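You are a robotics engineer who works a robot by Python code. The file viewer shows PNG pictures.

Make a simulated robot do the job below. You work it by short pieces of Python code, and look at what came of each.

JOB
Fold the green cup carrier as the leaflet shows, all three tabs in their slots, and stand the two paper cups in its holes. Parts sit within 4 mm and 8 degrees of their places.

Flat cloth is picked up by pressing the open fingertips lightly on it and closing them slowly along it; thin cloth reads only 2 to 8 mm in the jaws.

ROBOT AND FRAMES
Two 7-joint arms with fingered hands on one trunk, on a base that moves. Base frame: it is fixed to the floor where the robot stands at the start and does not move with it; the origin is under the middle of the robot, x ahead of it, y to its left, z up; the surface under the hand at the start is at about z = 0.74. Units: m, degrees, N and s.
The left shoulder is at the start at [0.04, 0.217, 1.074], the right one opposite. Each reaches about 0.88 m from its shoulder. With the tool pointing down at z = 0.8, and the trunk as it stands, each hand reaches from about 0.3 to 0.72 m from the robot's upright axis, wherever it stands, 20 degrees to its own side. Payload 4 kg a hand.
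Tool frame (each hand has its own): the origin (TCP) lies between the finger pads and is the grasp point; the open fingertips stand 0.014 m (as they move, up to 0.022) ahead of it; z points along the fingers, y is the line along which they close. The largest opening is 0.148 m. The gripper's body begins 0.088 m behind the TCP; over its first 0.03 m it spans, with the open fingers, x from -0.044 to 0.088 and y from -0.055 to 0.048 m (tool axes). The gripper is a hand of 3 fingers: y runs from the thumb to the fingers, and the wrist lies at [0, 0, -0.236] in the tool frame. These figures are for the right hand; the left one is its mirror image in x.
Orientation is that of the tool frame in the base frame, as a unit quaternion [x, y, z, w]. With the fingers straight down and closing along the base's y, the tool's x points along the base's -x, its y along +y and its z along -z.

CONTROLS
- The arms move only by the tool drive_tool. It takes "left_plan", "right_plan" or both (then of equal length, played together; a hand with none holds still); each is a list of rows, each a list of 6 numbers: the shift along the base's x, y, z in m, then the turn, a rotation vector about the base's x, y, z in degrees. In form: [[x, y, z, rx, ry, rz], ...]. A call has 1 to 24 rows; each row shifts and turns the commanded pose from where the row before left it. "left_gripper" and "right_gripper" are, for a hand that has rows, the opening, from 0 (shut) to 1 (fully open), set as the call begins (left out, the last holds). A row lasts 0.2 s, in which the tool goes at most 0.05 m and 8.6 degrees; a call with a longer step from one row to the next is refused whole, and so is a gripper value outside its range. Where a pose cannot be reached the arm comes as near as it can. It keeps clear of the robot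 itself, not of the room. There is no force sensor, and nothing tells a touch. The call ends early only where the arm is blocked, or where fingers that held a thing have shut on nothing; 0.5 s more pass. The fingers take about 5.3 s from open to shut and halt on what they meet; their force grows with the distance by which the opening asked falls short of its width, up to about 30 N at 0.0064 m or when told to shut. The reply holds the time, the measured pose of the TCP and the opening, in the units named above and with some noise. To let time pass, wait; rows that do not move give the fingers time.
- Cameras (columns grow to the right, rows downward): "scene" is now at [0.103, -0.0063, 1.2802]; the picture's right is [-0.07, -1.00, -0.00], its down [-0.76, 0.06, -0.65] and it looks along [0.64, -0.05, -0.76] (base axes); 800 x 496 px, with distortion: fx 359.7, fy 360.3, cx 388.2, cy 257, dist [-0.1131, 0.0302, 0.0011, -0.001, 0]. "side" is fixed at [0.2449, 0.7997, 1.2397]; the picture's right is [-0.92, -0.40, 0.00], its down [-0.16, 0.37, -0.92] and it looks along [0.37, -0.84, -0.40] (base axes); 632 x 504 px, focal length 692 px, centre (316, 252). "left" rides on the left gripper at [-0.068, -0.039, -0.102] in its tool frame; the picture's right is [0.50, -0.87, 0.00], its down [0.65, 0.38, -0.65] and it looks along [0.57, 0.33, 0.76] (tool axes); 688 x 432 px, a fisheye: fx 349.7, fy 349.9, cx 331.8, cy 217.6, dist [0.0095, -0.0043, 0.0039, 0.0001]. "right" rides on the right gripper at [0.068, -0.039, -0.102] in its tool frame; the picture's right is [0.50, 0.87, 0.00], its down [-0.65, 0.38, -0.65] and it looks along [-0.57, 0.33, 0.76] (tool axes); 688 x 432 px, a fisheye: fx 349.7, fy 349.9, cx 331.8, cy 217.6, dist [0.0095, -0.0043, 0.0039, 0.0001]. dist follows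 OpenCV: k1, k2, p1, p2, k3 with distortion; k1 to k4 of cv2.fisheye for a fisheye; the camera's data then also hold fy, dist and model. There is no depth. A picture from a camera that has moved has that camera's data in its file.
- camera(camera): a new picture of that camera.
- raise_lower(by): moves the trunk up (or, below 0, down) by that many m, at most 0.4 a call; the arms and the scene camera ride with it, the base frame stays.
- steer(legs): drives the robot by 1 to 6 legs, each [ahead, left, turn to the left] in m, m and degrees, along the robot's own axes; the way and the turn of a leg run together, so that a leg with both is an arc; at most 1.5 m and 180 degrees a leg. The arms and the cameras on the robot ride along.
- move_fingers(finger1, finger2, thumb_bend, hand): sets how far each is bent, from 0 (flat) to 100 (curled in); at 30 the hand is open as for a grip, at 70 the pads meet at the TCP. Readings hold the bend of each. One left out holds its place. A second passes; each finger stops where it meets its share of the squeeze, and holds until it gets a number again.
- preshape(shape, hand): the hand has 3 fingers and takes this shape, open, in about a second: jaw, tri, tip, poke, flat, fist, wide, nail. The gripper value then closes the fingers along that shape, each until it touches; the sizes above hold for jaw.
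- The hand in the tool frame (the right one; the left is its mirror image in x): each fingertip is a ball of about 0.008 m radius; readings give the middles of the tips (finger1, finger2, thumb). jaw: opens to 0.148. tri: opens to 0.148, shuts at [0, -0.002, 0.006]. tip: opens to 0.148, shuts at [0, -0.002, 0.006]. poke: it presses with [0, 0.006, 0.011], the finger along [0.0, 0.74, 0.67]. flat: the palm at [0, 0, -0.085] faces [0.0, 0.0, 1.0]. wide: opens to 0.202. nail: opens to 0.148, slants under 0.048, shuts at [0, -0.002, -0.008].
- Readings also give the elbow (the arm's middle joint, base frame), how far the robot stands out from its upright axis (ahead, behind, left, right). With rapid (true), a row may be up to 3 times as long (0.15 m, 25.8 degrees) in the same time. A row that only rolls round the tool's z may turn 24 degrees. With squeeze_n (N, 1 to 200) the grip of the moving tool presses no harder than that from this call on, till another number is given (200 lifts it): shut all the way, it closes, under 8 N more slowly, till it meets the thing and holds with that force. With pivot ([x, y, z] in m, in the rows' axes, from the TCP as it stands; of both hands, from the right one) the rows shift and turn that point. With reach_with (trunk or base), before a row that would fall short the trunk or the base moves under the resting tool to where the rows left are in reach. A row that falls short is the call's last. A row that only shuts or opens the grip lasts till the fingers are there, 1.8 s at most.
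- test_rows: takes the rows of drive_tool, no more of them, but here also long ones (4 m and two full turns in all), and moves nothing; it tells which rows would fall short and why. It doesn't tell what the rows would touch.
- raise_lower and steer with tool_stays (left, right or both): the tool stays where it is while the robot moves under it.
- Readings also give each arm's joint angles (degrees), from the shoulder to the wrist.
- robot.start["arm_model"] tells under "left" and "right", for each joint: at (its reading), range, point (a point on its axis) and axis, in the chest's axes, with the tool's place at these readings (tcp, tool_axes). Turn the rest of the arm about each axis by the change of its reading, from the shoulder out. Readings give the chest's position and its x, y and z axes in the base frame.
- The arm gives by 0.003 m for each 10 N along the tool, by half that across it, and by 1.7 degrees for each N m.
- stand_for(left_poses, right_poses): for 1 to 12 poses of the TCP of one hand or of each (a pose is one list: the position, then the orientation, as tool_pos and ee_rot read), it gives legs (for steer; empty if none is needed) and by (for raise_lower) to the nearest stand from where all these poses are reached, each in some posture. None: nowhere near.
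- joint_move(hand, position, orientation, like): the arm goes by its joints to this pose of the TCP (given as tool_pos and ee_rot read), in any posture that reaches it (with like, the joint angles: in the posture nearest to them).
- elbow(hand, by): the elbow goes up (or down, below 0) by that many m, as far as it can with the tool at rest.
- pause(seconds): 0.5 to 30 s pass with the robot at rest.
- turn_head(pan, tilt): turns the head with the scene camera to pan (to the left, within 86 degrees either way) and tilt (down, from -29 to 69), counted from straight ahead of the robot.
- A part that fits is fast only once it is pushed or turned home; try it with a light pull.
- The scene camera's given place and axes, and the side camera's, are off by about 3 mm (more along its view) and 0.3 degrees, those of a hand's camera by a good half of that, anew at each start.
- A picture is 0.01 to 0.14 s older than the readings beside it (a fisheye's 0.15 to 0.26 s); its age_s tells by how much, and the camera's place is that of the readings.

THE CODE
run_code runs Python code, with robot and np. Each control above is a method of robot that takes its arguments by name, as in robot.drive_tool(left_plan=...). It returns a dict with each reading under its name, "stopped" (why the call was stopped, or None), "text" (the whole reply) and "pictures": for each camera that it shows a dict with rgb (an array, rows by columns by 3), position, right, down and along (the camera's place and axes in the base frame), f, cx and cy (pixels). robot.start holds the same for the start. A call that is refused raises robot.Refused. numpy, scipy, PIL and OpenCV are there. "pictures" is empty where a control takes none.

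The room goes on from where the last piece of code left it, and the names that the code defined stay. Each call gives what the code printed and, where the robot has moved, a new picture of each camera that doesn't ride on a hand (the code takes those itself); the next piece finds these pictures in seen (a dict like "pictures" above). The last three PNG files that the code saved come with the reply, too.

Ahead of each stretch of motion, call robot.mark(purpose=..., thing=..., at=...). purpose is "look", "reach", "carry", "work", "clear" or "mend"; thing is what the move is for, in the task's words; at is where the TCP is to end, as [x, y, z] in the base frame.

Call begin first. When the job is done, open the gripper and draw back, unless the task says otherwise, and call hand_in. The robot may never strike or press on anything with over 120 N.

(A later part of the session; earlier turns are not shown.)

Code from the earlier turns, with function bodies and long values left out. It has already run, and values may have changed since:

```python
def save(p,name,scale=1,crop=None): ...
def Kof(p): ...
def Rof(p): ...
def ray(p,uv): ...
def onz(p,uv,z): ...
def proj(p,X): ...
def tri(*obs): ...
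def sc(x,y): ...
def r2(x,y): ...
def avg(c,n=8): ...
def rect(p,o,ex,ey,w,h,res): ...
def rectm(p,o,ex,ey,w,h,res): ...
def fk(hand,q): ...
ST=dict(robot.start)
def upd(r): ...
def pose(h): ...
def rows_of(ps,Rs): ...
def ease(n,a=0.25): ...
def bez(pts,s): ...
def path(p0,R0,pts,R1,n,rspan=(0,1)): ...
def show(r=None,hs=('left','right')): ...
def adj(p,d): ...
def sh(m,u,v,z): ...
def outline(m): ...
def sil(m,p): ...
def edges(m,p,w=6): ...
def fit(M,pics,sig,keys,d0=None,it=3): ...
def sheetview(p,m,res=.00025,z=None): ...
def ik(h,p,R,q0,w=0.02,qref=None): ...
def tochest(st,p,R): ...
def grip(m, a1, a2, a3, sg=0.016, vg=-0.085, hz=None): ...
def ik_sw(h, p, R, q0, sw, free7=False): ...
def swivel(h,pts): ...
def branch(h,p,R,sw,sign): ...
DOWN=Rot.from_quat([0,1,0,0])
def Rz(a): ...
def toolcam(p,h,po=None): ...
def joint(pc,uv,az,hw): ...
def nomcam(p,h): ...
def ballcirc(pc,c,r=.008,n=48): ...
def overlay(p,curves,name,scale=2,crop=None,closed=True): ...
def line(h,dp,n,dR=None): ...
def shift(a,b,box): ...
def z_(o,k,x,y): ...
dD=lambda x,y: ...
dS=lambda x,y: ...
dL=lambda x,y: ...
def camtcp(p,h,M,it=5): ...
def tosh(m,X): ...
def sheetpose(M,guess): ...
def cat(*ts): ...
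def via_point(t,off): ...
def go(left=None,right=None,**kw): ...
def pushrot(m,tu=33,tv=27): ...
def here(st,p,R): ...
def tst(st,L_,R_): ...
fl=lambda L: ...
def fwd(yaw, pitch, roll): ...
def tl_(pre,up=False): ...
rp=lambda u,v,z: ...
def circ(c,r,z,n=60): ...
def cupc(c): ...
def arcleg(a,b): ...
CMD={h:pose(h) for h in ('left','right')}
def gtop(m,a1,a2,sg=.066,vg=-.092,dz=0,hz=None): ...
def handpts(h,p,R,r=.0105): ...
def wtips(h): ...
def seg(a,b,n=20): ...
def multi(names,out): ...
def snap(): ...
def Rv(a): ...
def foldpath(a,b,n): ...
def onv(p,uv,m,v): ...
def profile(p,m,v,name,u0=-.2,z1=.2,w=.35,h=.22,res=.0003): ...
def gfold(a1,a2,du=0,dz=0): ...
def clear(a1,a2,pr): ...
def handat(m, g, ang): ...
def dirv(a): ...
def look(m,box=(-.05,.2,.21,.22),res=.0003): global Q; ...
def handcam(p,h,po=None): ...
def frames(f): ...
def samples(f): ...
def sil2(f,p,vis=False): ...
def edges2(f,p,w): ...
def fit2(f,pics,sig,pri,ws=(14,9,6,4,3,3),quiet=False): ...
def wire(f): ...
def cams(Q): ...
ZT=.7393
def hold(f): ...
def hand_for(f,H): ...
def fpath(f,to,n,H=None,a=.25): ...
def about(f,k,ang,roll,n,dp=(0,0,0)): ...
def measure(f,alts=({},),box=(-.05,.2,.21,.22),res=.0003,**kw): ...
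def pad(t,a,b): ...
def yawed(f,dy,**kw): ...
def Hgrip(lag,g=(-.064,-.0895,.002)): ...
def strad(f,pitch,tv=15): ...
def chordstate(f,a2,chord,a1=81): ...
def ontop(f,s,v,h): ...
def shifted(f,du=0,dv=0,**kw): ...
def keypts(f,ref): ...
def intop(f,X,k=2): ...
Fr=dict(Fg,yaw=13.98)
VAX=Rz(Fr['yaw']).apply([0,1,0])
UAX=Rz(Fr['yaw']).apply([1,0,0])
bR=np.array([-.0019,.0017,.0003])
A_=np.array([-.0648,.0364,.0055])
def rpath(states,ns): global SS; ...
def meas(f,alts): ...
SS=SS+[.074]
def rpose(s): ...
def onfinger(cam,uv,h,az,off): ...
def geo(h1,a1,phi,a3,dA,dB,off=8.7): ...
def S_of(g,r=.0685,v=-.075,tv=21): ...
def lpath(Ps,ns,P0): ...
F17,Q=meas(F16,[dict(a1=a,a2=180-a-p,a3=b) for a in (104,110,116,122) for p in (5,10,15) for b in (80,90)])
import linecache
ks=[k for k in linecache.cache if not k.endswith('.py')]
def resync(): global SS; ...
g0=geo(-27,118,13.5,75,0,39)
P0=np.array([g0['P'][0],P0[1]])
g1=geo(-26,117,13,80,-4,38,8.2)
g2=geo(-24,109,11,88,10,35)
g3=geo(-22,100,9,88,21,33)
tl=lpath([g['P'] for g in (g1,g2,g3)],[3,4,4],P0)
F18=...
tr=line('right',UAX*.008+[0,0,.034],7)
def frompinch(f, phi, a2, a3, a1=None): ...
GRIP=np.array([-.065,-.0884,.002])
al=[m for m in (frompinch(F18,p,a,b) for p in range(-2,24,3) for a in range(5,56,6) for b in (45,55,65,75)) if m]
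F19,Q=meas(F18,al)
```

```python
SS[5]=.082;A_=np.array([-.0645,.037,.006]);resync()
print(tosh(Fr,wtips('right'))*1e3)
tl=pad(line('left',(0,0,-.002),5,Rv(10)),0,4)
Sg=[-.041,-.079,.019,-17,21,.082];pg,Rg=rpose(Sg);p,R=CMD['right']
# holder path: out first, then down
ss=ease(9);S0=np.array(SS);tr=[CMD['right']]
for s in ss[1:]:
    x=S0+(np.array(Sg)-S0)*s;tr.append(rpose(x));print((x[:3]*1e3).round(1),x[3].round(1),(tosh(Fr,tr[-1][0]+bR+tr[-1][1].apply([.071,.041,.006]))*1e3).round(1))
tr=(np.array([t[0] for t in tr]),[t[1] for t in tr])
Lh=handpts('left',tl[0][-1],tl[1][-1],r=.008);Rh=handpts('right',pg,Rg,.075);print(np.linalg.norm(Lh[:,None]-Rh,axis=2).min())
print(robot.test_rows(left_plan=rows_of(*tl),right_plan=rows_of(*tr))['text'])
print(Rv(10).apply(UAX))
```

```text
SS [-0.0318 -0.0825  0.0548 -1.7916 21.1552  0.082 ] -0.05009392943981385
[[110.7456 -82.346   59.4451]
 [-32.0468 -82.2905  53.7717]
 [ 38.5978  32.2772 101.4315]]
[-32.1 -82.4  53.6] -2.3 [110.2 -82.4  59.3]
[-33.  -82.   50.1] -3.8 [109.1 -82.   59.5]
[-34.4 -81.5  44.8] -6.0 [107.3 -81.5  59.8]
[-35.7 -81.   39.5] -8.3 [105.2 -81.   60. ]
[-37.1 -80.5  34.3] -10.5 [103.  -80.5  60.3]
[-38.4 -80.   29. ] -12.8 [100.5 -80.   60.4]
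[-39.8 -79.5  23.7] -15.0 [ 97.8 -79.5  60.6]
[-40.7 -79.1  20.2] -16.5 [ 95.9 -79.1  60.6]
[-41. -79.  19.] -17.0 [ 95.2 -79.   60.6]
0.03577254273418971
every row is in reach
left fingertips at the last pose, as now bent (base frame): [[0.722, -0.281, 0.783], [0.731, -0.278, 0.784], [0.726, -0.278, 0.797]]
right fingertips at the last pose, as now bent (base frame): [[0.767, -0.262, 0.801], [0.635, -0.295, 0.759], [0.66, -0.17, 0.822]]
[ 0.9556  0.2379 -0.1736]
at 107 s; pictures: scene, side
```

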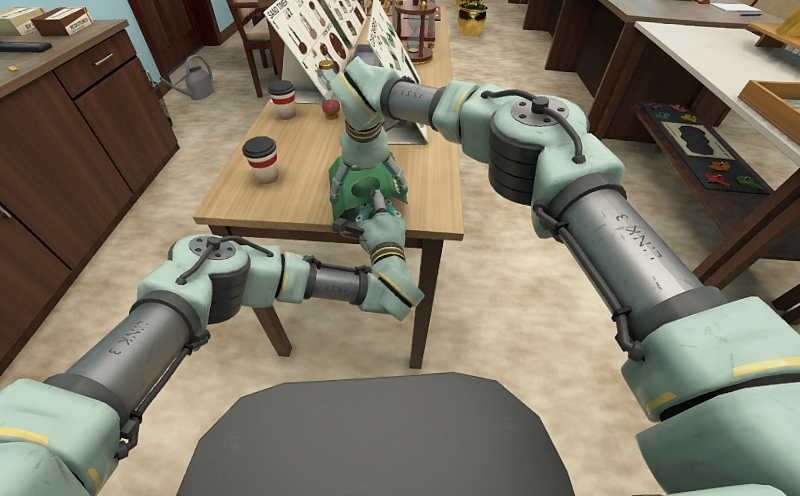

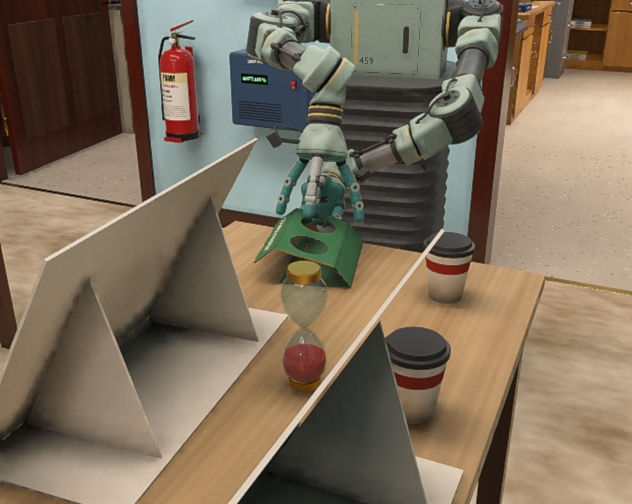

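```python
def rease(Sg,n,a=.25):
    global SS
    S0=np.array(SS);t=[CMD['right']]+[rpose(S0+(np.array(Sg)-S0)*s) for s in ease(n,a)[1:]];SS=list(Sg)
    return np.array([x[0] for x in t]),[x[1] for x in t]
tr=rease([-.040,-.079,.019,-19,21,.082],9)
robot.mark(purpose='reach',thing='green cup carrier',at=[float(x) for x in tr[0][-1]])
r=go(tl,tr)
GRIP=np.array([-.064,-.0895,.001])
al=[m for m in (frompinch(F19,p,a,b) for p in range(0,14,2) for a in range(40,76,4) for b in (52,)) if m]
F20,Q=meas(F19,al);print(tosh(Fr,wtips('right'))*1e3)
```

```text
NOT RUN: right hand would fall short: row 8 (row 8: joint 2 at its end (1 is at the shoulder); short by 0.004 m and 2.0 degrees; no clear posture reaches the last pose from here; it does with the base 0.1 m ahead and 0.0 to the left; it does with the tool turned by [27.0, 7.0, 10.0] degrees about the base axes; with reach_with the robot looks for a place from which the rows are in reach)
left fingertips at the last pose, as now bent (base frame): [[0.722, -0.281, 0.783], [0.731, -0.278, 0.784], [0.726, -0.278, 0.797]]
right fingertips at the last pose, as now bent (base frame): [[0.766, -0.262, 0.806], [0.636, -0.295, 0.759], [0.659, -0.171, 0.824]]
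[40, 71, 107, 53] rms 0.69 x 0.6178(0.0009) y -0.2193(0.0011) z 0.7403(0.0008) yaw 14.2298(0.1017) pitch 0.3081(0.1519) roll -0.0686(0.0951) a1 127.0463(0.1877) a2 38.7893(0.2244) a3 54.4129(0.3604)
H1(-38.3,2.2) H2(-11.0,38.0) H3(86.1,61.9) tab(121.2,31.9) slot(61.7,1.6) end(77.7,1.6)
grip [-0.064  -0.0895  0.0003] turn [ 0.3 15.1  0.6] holder [-0.017  -0.0811  0.0204] pusher [ 0.0201 -0.0818  0.0139]
[[110.7456 -82.346   59.4451]
 [-32.0468 -82.2905  53.7717]
 [ 38.5978  32.2772 101.4315]]
at 107 s; pictures: scene, side, l.png, r.png, pr.png
```

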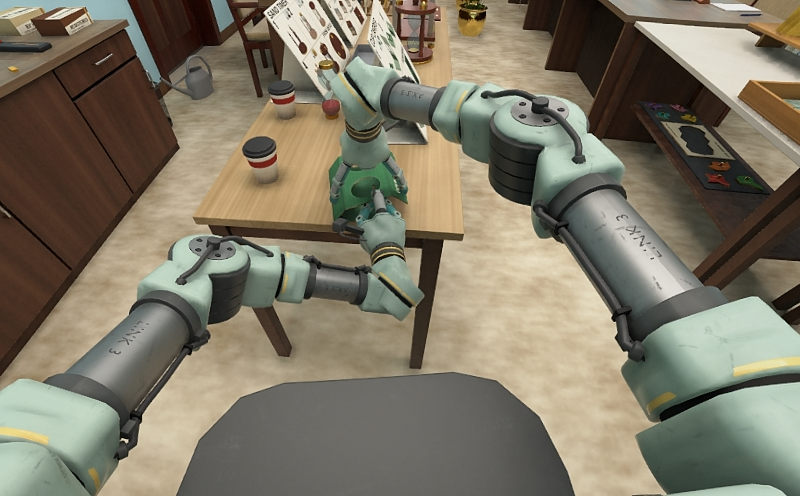

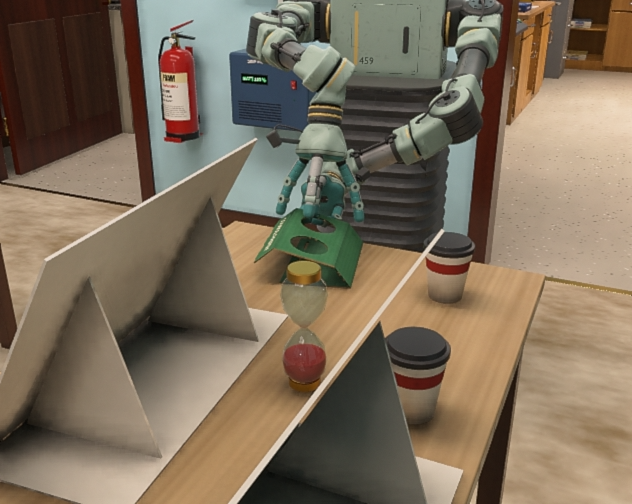

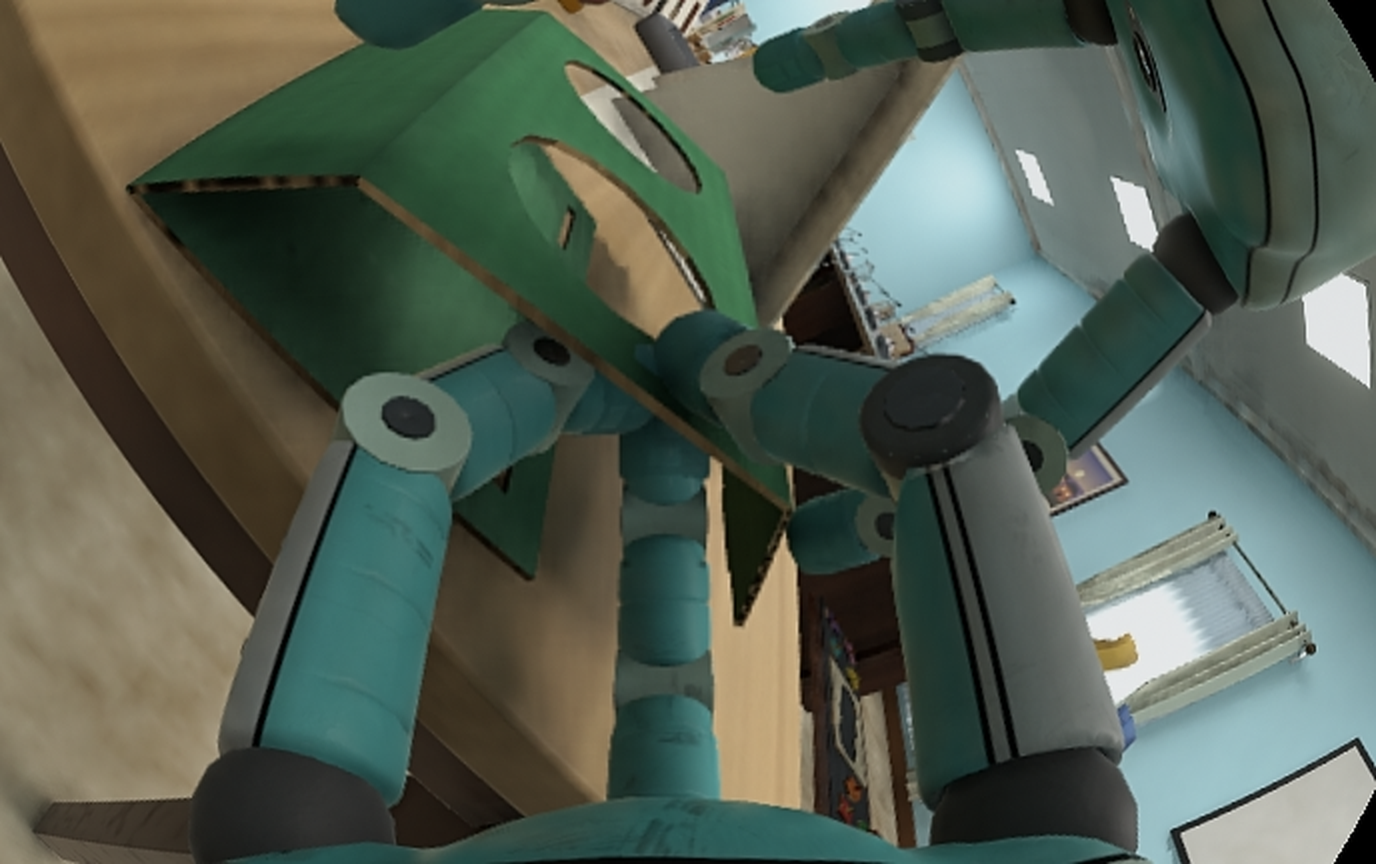

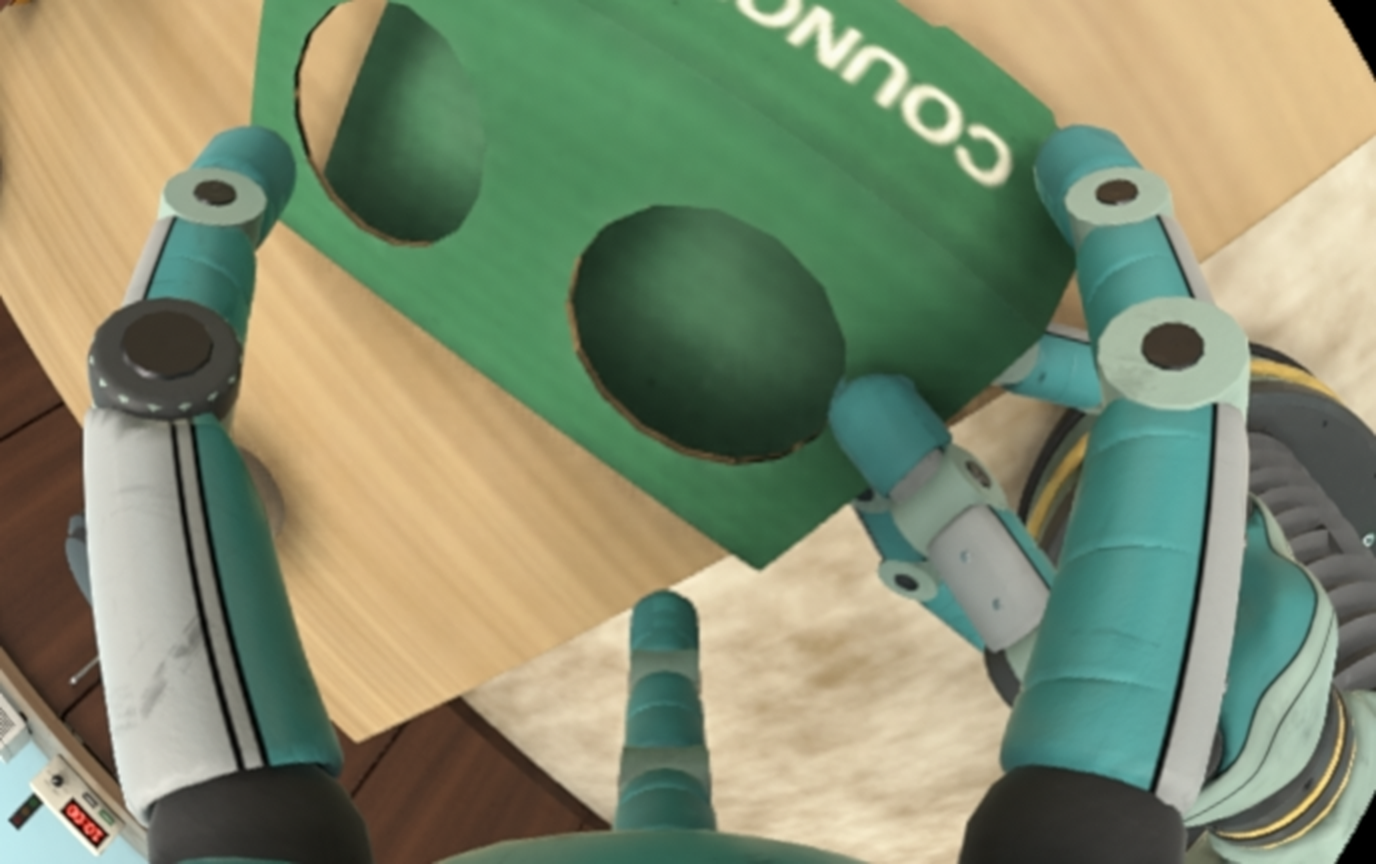

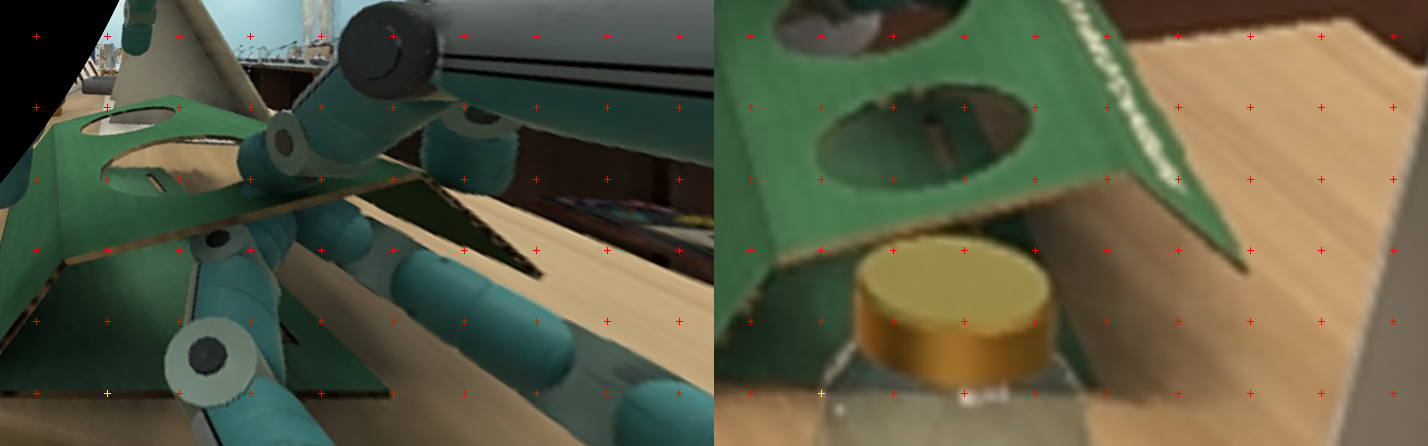

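```python
resync()
tl=pad(line('left',UAX*.015+[0,0,-.002],6,Rv(10)),0,3)
tr=rease([-.025,-.079,.019,-18,21,.082],9)
robot.mark(purpose='reach',thing='green cup carrier',at=[float(x) for x in tr[0][-1]])
r=go(tl,tr)
if r:
    al=[m for m in (frompinch(F19,p,a,b) for p in range(0,14,2) for a in range(40,76,4) for b in (54,)) if m]
    F20,Q=meas(F19,al);print(tosh(Fr,wtips('right'))*1e3)
```

```text
SS [-0.0318 -0.0825  0.0548 -1.7916 21.1552  0.082 ] -0.05009392943981385
stopped: None clock 109.6
left [0.7409, -0.2791, 0.7916] [0.708, 0.018, -0.15, -0.69] w 0.0033 bend [72.0, 71.0, 69.0] 
  tips [[-0.0021, 0.0069, 0.0027], [0.0075, 0.0035, 0.0036], [0.0005, -0.0063, 0.0048]] 
  q [69.1, -1.7, -114.9, 73.4, 18.6, -108.0, -38.2] elbow [0.5739, -0.6028, 0.9303]
right [0.6989, -0.24, 0.8008] [0.96, 0.147, 0.132, -0.197] w 0.1478 bend [30.0, 30.0, 30.0] 
  tips [[0.0712, 0.0407, 0.0059], [-0.0717, 0.0412, 0.007], [0.0003, -0.0821, 0.006]] 
  q [87.0, -18.0, -110.3, 18.1, -124.3, 86.2, 7.5] elbow [0.8233, -0.5623, 1.0461]
  err left [-0.3  1.3  1.2] [ 0.22 -0.07  0.1 ]
  err right [-3.6  3.3  1.4] [-0.02 -0.16  0.03]
[8, 72, 120, 62] rms 0.69 x 0.6309(0.0009) y -0.2178(0.0012) z 0.7436(0.0008) yaw 14.6118(0.1064) pitch 2.1750(0.1455) roll -0.0310(0.1012) a1 124.7052(0.1626) a2 44.1568(0.1927) a3 54.2347(0.3034)
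H1(-25.1,5.5) H2(1.9,41.5) H3(100.6,57.0) tab(133.1,24.2) slot(74.8,1.7) end(90.8,1.1)
grip [-0.0648 -0.0871 -0.0007] turn [ 0.1 19.8  0.9] holder [-0.0319 -0.074  -0.0178] pusher [ 0.0002 -0.0753  0.0109]
[[109.346  -76.7681  64.6224]
 [-26.0668 -76.9593  18.9585]
 [ 28.2309  37.8862  84.1516]]
at 110 s; pictures: scene, side, l.png, r.png, pr.png
```

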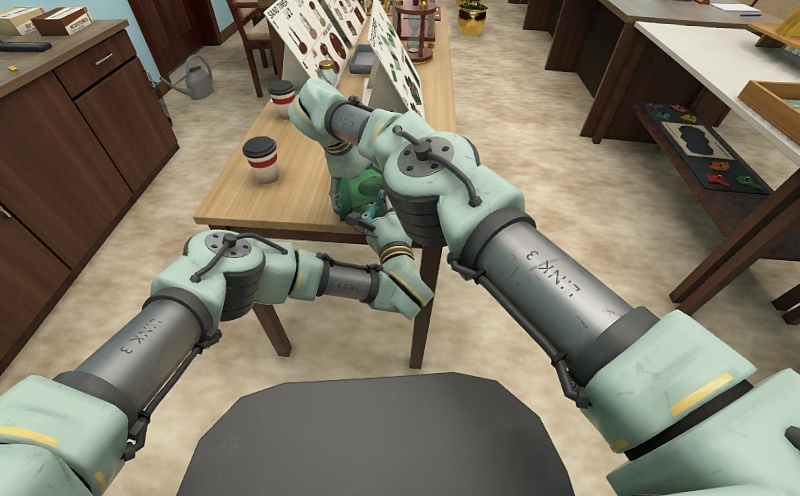

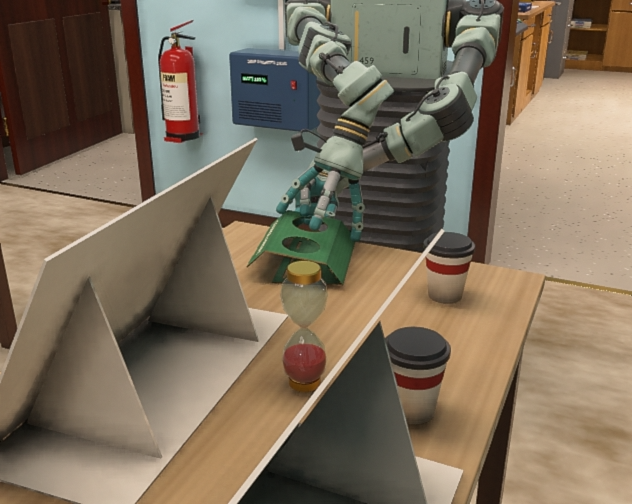

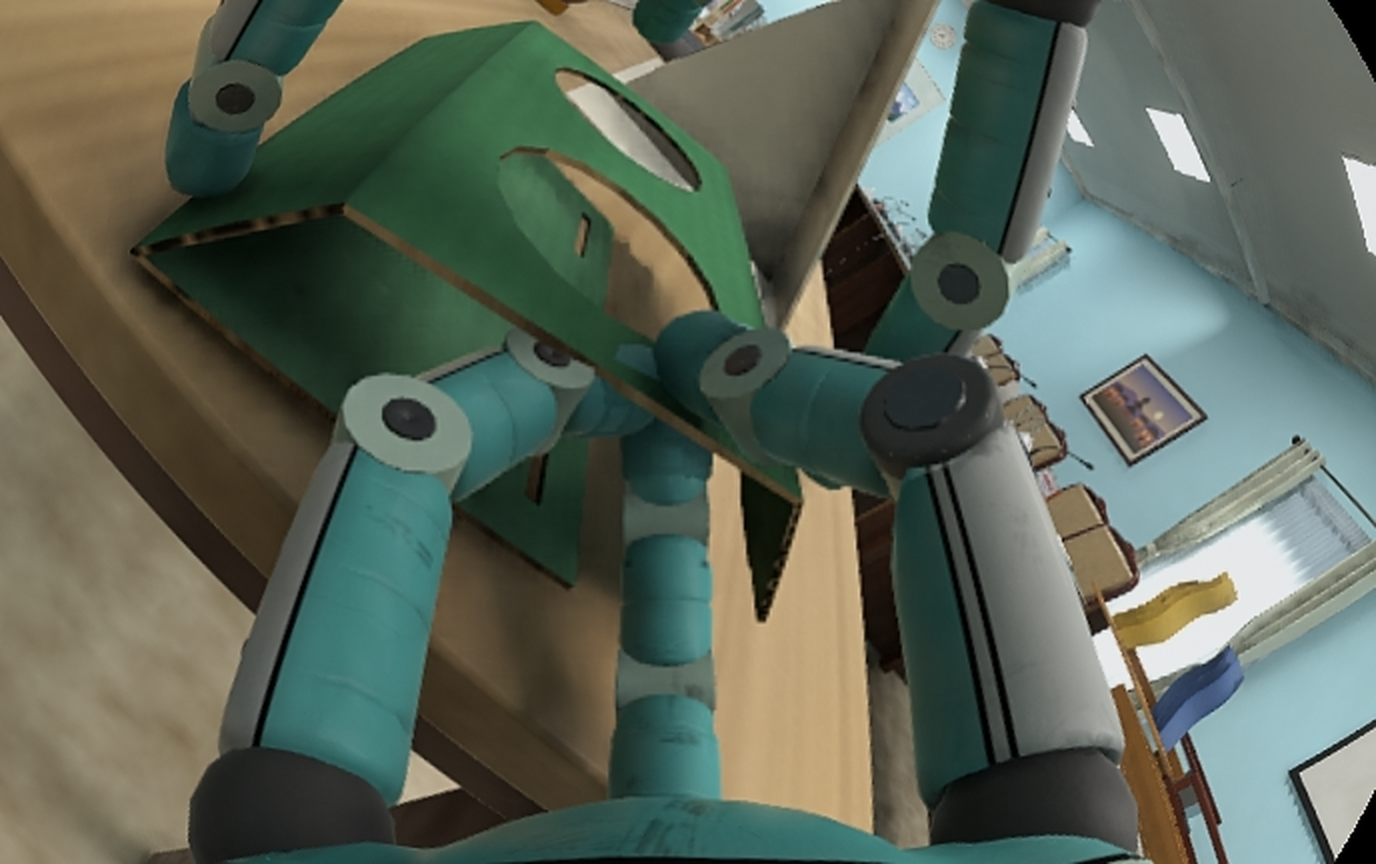

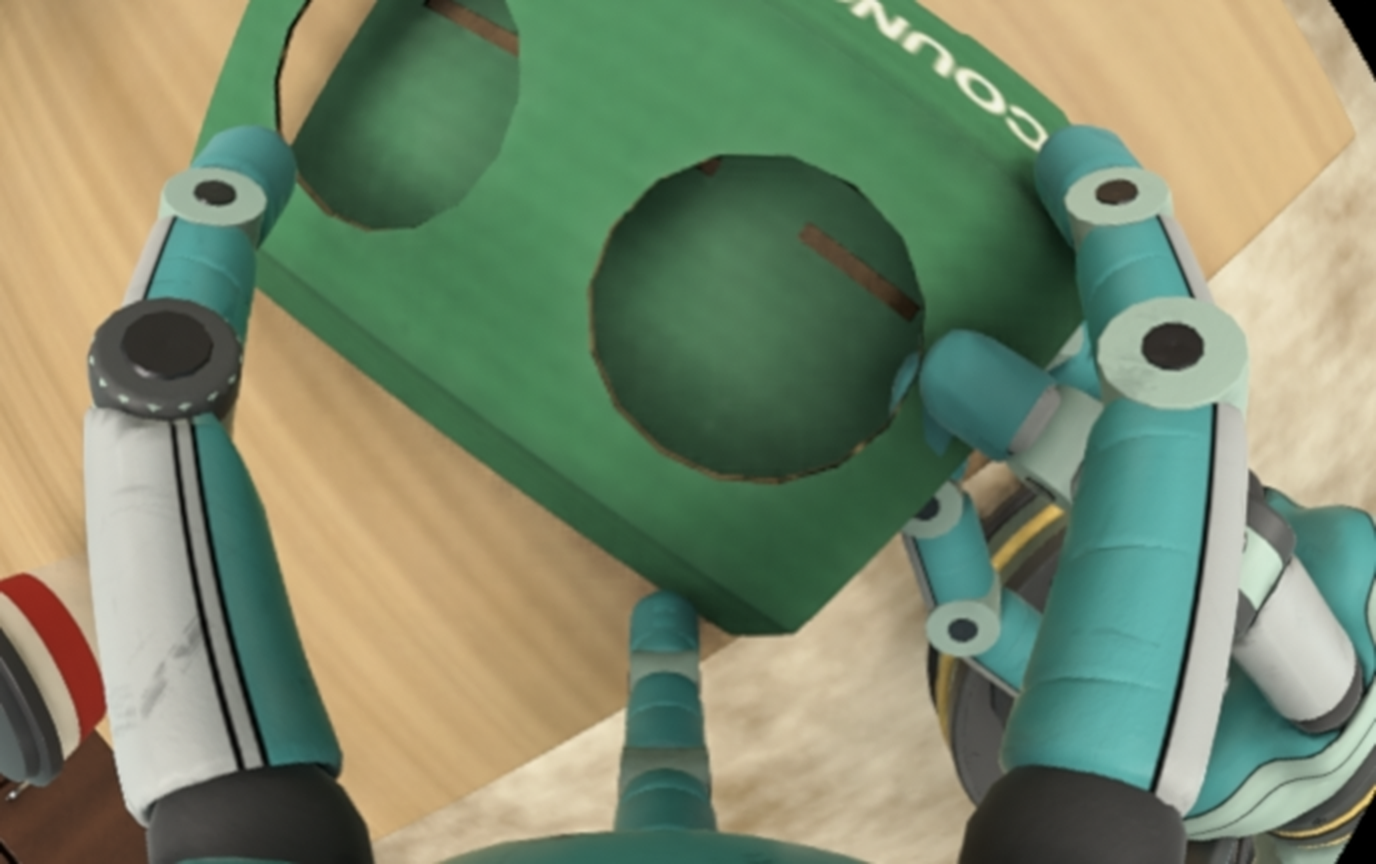

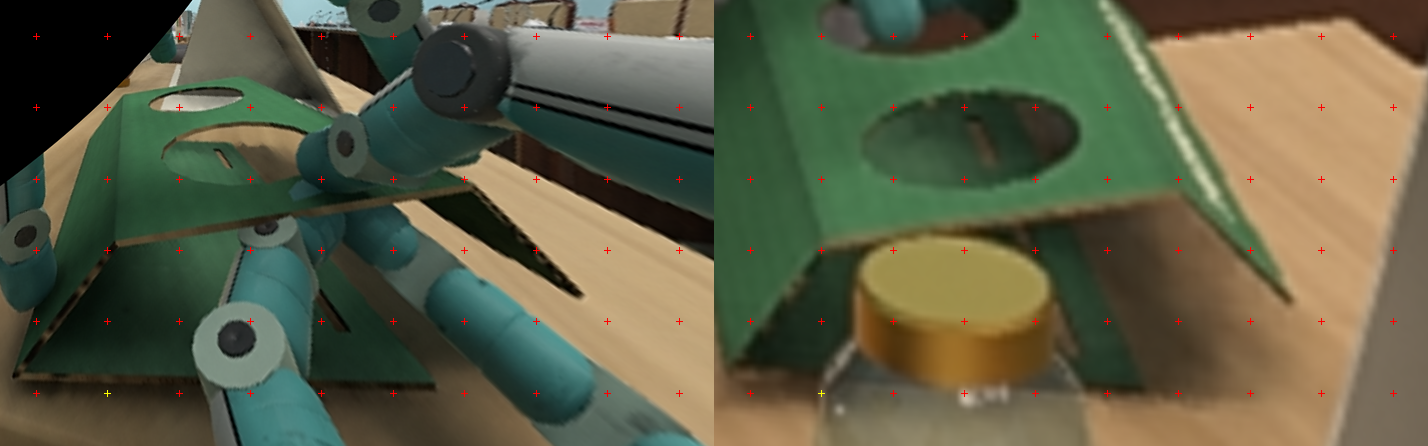

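```python
am=robot.start['arm_model'];print({h:[j['range'] for j in am[h]['joints']] if 'joints' in am[h] else am[h] for h in ('left','right')})
PL=lambda t:[*map(float,t[0]),*map(float,t[1].as_quat())]
rp=[rpose(s) for s in ([-.025,-.079,.019,-18,21,.082],[-.012,-.077,.018,-8,-8,.082],[-.007,-.077,.018,-2,-6,.068],[-.007,-.077,.07,-2,-6,.08])]
lp=[CMD['left'],(CMD['left'][0]-[0,0,.008],CMD['left'][1]),(CMD['left'][0]-VAX*.05,CMD['left'][1])]
print(robot.stand_for(left_poses=[PL(t) for t in lp],right_poses=[PL(t) for t in rp])['text'])
```

```text
{'left': {'at': [110.91, 28.36, -90.95, 99.75, -110.08, 117.65, -57.32], 'range': [[-66.0, 170.0], [-23.0, 147.0], [-147.0, 147.0], [2.0, 144.0], [-164.0, 164.0], [-164.0, 164.0], [-172, 172]], 'point': [[0.0351, 0.1469, 0.0009], [0.0351, 0.217, 0.0009], [0.125, 0.2691, 0.0357], [0.3483, 0.3641, 0.1216], [0.4019, 0.2895, 0.1407], [0.4592, 0.1105, 0.1597], [0.4597, 0.1105, 0.1047]], 'axis': [[0.0, -1.0, 0.0004], [-0.3611, 0.0004, 0.9325], [-0.8206, -0.4752, -0.3176], [0.3537, 0.0142, -0.9352], [-0.3034, 0.9475, -0.1004], [0.4626, 0.7294, 0.504], [-0.0083, 0.0001, 1.0]], 'slides': [False, False, False, False, False, False, False], 'tcp': [0.4612, 0.1105, -0.076], 'tool_axes': [[-1.0, -0.0011, -0.0083], [-0.0011, 1.0, -0.0001], [0.0083, -0.0001, -1.0]]}, 'right': {'at': [101.69, 42.31, -75.07, 116.37, -121.81, 134.63, 117.66], 'range': [[-66.0, 170.0], [-23.0, 147.0], [-147.0, 147.0], [2.0, 144.0], [-164.0, 164.0], [-164.0, 164.0], [-172.0, 172.0]], 'point': [[0.0351, -0.146, 0.001], [0.0351, -0.2161, 0.0011], [0.1144, -0.2898, 0.0179], [0.3169, -0.4404, 0.0687], [0.362, -0.3655, 0.1027], [0.4, -0.1881, 0.1552], [0.4004, -0.1881, 0.1002]], 'axis': [[0.0, -1.0, 0.0004], [0.207, -0.0004, -0.9783], [0.7235, -0.673, 0.1534], [-0.3697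, -0.1901, 0.9095], [0.2009, 0.9393, 0.278], [-0.3984, 0.7667, -0.5035], [0.0078, -0.0002, -1.0]], 'slides': [False, False, False, False, False, False, False], 'tcp': [0.4018, -0.1881, -0.0804], 'tool_axes': [[-1.0, -0.0005, -0.0079], [-0.0005, 1.0, -0.0002], [0.0078, -0.0002, -1.0]]}}
legs: [[0.15, 0.0, 0.0], [0.0, 0.0, 30.0]]
by: -0.1
at 110 s; pictures: scene, side
```

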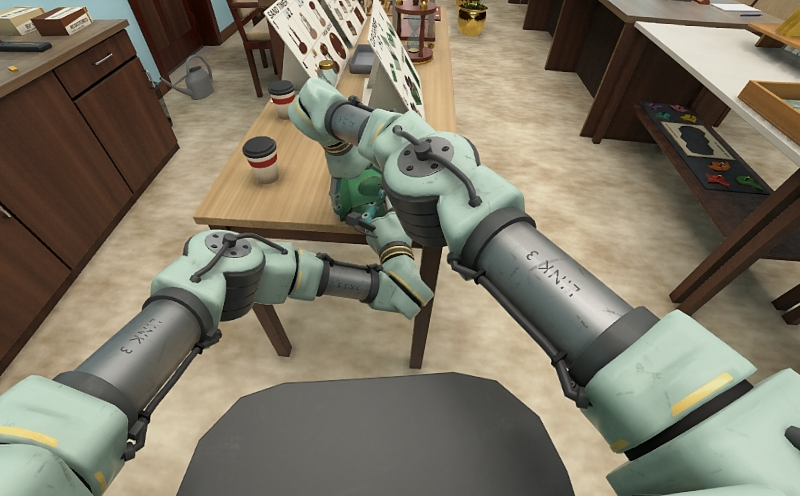

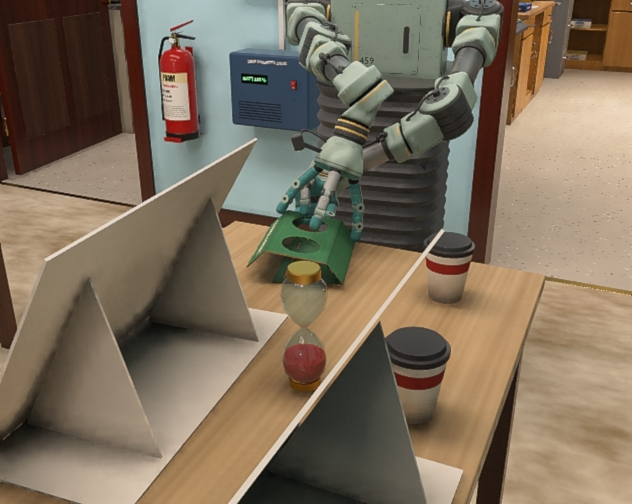

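```python
st0=np.array([*ST['robot x, y, heading'],0.]);qL=np.array(ST['left_joint angles']);qR=np.array(ST['right_joint angles'])
print(swivel('left',fk('left',qL)[2]),swivel('right',fk('right',qR)[2]))
def stand(a,l,t,dz=0):
    d=Rz(st0[2]).apply([a,l,0]);return np.array([st0[0]+d[0],st0[1]+d[1],st0[2]+t,dz])
def world(st,X): H=Rz(st[2]);return np.array([st[0],st[1],1.0733+st[3]])+H.apply([.006,0,0])+H.apply(X)
np.set_printoptions(linewidth=200)
for c in [(0,0,0),(.1,0,0),(.14,0,0),(.1,0,10),(.08,0,15),(.1,.05,5),(.12,0,10),(.15,0,30)]:
    st=stand(*c);print(c)
    q,e=ik('left',*tochest(st,*lp[0]),qL);P=fk('left',q)[2];print('  L',q.round(),round(e,2),'elbow',world(st,P[3]).round(3),'wrist(chest)',P[5].round(3))
    q=qR
    for t in rp[:3]:
        q,e=ik('right',*tochest(st,*t),q);P=fk('right',q)[2];print('  R',q.round(),round(e,2),'elbow',world(st,P[3]).round(3),'wrist',world(st,P[5]).round(3))
```

```text
99.6762352800334 108.94890936458229
(0, 0, 0)
  L [  69.   -2. -115.   72.   18. -107.  -39.] 0.0 elbow [ 0.573 -0.602  0.931] wrist(chest) [ 0.428 -0.06  -0.281]
  R [  87.  -16. -110.   22. -125.   86.    9.] 0.01 elbow [ 0.832 -0.556  1.046] wrist [ 0.657 -0.342  1.009]
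  R [  84.  -13.  -99.   11. -117.   92.   -8.] 60.5 elbow [ 0.85  -0.548  1.034] wrist [ 0.728 -0.298  1.004]
  R [  83.  -12.  -96.   11. -115.   91.   -9.] 49.92 elbow [ 0.856 -0.545  1.031] wrist [ 0.739 -0.294  0.999]
(0.1, 0, 0)
  L [  59.    3. -107.   92.   18. -130.  -39.] 0.01 elbow [ 0.532 -0.533  0.878] wrist(chest) [ 0.328 -0.06  -0.281]
  R [  94.   -0. -111.   73. -135.   95.   40.] 0.02 elbow [ 0.911 -0.42   1.093] wrist [ 0.657 -0.342  1.009]
  R [  84.  -15. -103.   11. -120.  111.  -14.] 4.79 elbow [ 0.821 -0.457  1.032] wrist [ 0.687 -0.214  0.999]
  R [  82.  -18. -101.    2. -118.  110.  -21.] 5.05 elbow [ 0.806 -0.466  1.026] wrist [ 0.7   -0.21   0.995]
(0.14, 0, 0)
  L [  53.    4. -104.   99.   16. -137.  -41.] 0.01 elbow [ 0.523 -0.514  0.85 ] wrist(chest) [ 0.288 -0.06  -0.281]
  R [  95.    2. -111.   84. -138.   99.   47.] 0.02 elbow [ 0.919 -0.378  1.099] wrist [ 0.657 -0.342  1.009]
  R [  87.   -2. -104.   46. -117.  109.    8.] 0.03 elbow [ 0.892 -0.384  1.051] wrist [ 0.683 -0.207  0.998]
  R [  86.    4.  -99.   56. -118.  103.   14.] 0.01 elbow [ 0.928 -0.377  1.043] wrist [ 0.704 -0.217  0.996]
(0.1, 0, 10)
  L [  62.   -8. -113.   85.   17. -121.  -40.] 0.0 elbow [ 0.543 -0.559  0.897] wrist(chest) [ 0.313 -0.117 -0.281]
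  R [  96.   13. -112.   85. -137.   98.   47.] 0.02 elbow [ 0.918 -0.381  1.101] wrist [ 0.657 -0.342  1.009]
  R [  88.    9. -105.   46. -116.  108.    7.] 0.03 elbow [ 0.889 -0.387  1.053] wrist [ 0.683 -0.207  0.998]
  R [  86.   15. -100.   56. -116.  102.   14.] 0.01 elbow [ 0.925 -0.38   1.046] wrist [ 0.704 -0.217  0.996]
(0.08, 0, 15)
  L [  62.  -13. -114.   77.   12. -110.  -45.] 0.01 elbow [ 0.554 -0.595  0.902] wrist(chest) [ 0.321 -0.149 -0.281]
  R [  96.   19. -113.   86. -137.   98.   47.] 0.02 elbow [ 0.917 -0.384  1.102] wrist [ 0.657 -0.342  1.009]
  R [  88.   15. -105.   46. -116.  108.    7.] 0.03 elbow [ 0.887 -0.389  1.054] wrist [ 0.683 -0.207  0.998]
  R [  86.   20. -100.   56. -115.  102.   13.] 0.01 elbow [ 0.922 -0.383  1.048] wrist [ 0.704 -0.217  0.996]
(0.1, 0.05, 5)
  L [  60.  -11. -111.   80.   19. -124.  -40.] 0.0 elbow [ 0.538 -0.551  0.889] wrist(chest) [ 0.318 -0.139 -0.281]
  R [  96.   14. -112.   86. -138.   96.   44.] 0.02 elbow [ 0.914 -0.401  1.1  ] wrist [ 0.657 -0.342  1.009]
  R [  88.    7. -105.   44. -117.  108.    2.] 0.04 elbow [ 0.87  -0.407  1.052] wrist [ 0.683 -0.207  0.998]
  R [  86.   13. -100.   54. -116.  103.    8.] 0.01 elbow [ 0.907 -0.402  1.046] wrist [ 0.704 -0.217  0.996]
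(0.12, 0, 10)
  L [  60.   -7. -112.   89.   17. -125.  -40.] 0.0 elbow [ 0.536 -0.547  0.885] wrist(chest) [ 0.293 -0.113 -0.281]
  R [  96.   14. -112.   90. -139.  100.   50.] 0.02 elbow [ 0.919 -0.361  1.103] wrist [ 0.657 -0.342  1.009]
  R [  88.   12. -104.   56. -117.  107.   14.] 0.02 elbow [ 0.907 -0.362  1.057] wrist [ 0.683 -0.207  0.998]
  R [  86.   17.  -99.   64. -117.  102.   19.] 0.0 elbow [ 0.939 -0.358  1.047] wrist [ 0.704 -0.217  0.996]
(0.15, 0, 30)
  L [  58.  -23. -119.   82.   10. -112.  -47.] 0.01 elbow [ 0.547 -0.588  0.89 ] wrist(chest) [ 0.21  -0.194 -0.281]
  R [  99.   40. -115.  116. -146.  110.   63.] 0.03 elbow [ 0.908 -0.268  1.107] wrist [ 0.657 -0.342  1.009]
  R [  90.   47. -104.   92. -118.  104.   37.] 0.01 elbow [ 0.947 -0.267  1.067] wrist [ 0.683 -0.207  0.998]
  R [  87.   51. -100.   97. -118.   98.   40.] 0.0 elbow [ 0.971 -0.27   1.056] wrist [ 0.704 -0.217  0.996]
at 110 s; pictures: none, as the robot has not moved
```

```python
bR=pose('right')[0]-CMD['right'][0];resync()
tr=rease([-.014,-.077,.018,-12,21,.082],5)
robot.mark(purpose='work',thing='green cup carrier',at=[float(x) for x in tr[0][-1]])
r=go(right=tr)
def frompinch(f,phi,a2,a3,a1=None,pitch=None):
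    m=dict(f,a2=a2,a3=a3,roll=0,z=ZT)
    if pitch is None: pitch=180-phi-a2-a1
    m.update(pitch=pitch,a1=180-phi-a2-pitch)
    o,Rm=frames(m)[2];d=pose('left')[0]-(o+Rm@GRIP);m['x']+=d[0];m['y']+=d[1];m['z']+=d[2]
    if d[2]<-.003 or d[2]-.116*np.sin(np.radians(pitch))<-.004: return None
    return m
GRIP=np.array([-.0648,-.0875,0.])
if r:
    al=[m for m in (frompinch(F20,p,a,54,pitch=b) for p in (3,6,9) for a in range(56,80,4) for b in range(-21,4,3)) if m]
    F21,Q=meas(F20,al);print(tosh(Fr,wtips('right'))*1e3)
```

```text
SS [ -0.0261  -0.0771   0.02   -18.1516  20.9411   0.082 ] 0.04968824839435886
stopped: None clock 111.3
right [0.7157, -0.2372, 0.791] [0.968, 0.136, 0.079, -0.193] w 0.1475 bend [30.0, 28.0, 30.0] 
  tips [[0.0712, 0.0407, 0.0059], [-0.0737, 0.0414, 0.0042], [0.0003, -0.0821, 0.006]] 
  q [88.7, -7.3, -107.2, 35.7, -123.7, 82.6, 17.1] elbow [0.8867, -0.5324, 1.0558]
  err right [-2.5  2.1  0.4] [ 0.08  0.16 -0.18]
[29, 66, 115, 43] rms 0.59 x 0.6388(0.0009) y -0.2160(0.0011) z 0.7394(0.0008) yaw 15.2561(0.1010) pitch 0.0065(0.1527) roll -0.0684(0.1010) a1 116.1908(0.2155) a2 54.8559(0.2346) a3 54.1901(0.3282)
H1(-17.1,1.3) H2(2.8,41.7) H3(101.5,57.2) tab(134.0,24.4) slot(82.9,1.3) end(98.9,1.3)
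grip [-0.0647 -0.0884  0.0003] turn [ 0.1 19.8  1.5] holder [-0.0239 -0.0761 -0.0202] pusher [ 0.0237 -0.0785  0.0087]
[[126.0853 -78.3763  46.6084]
 [-15.9956 -79.1352  18.1159]
 [ 48.0325  36.4954  75.2251]]
at 111 s; pictures: scene, side, l.png, r.png, pr.png
```

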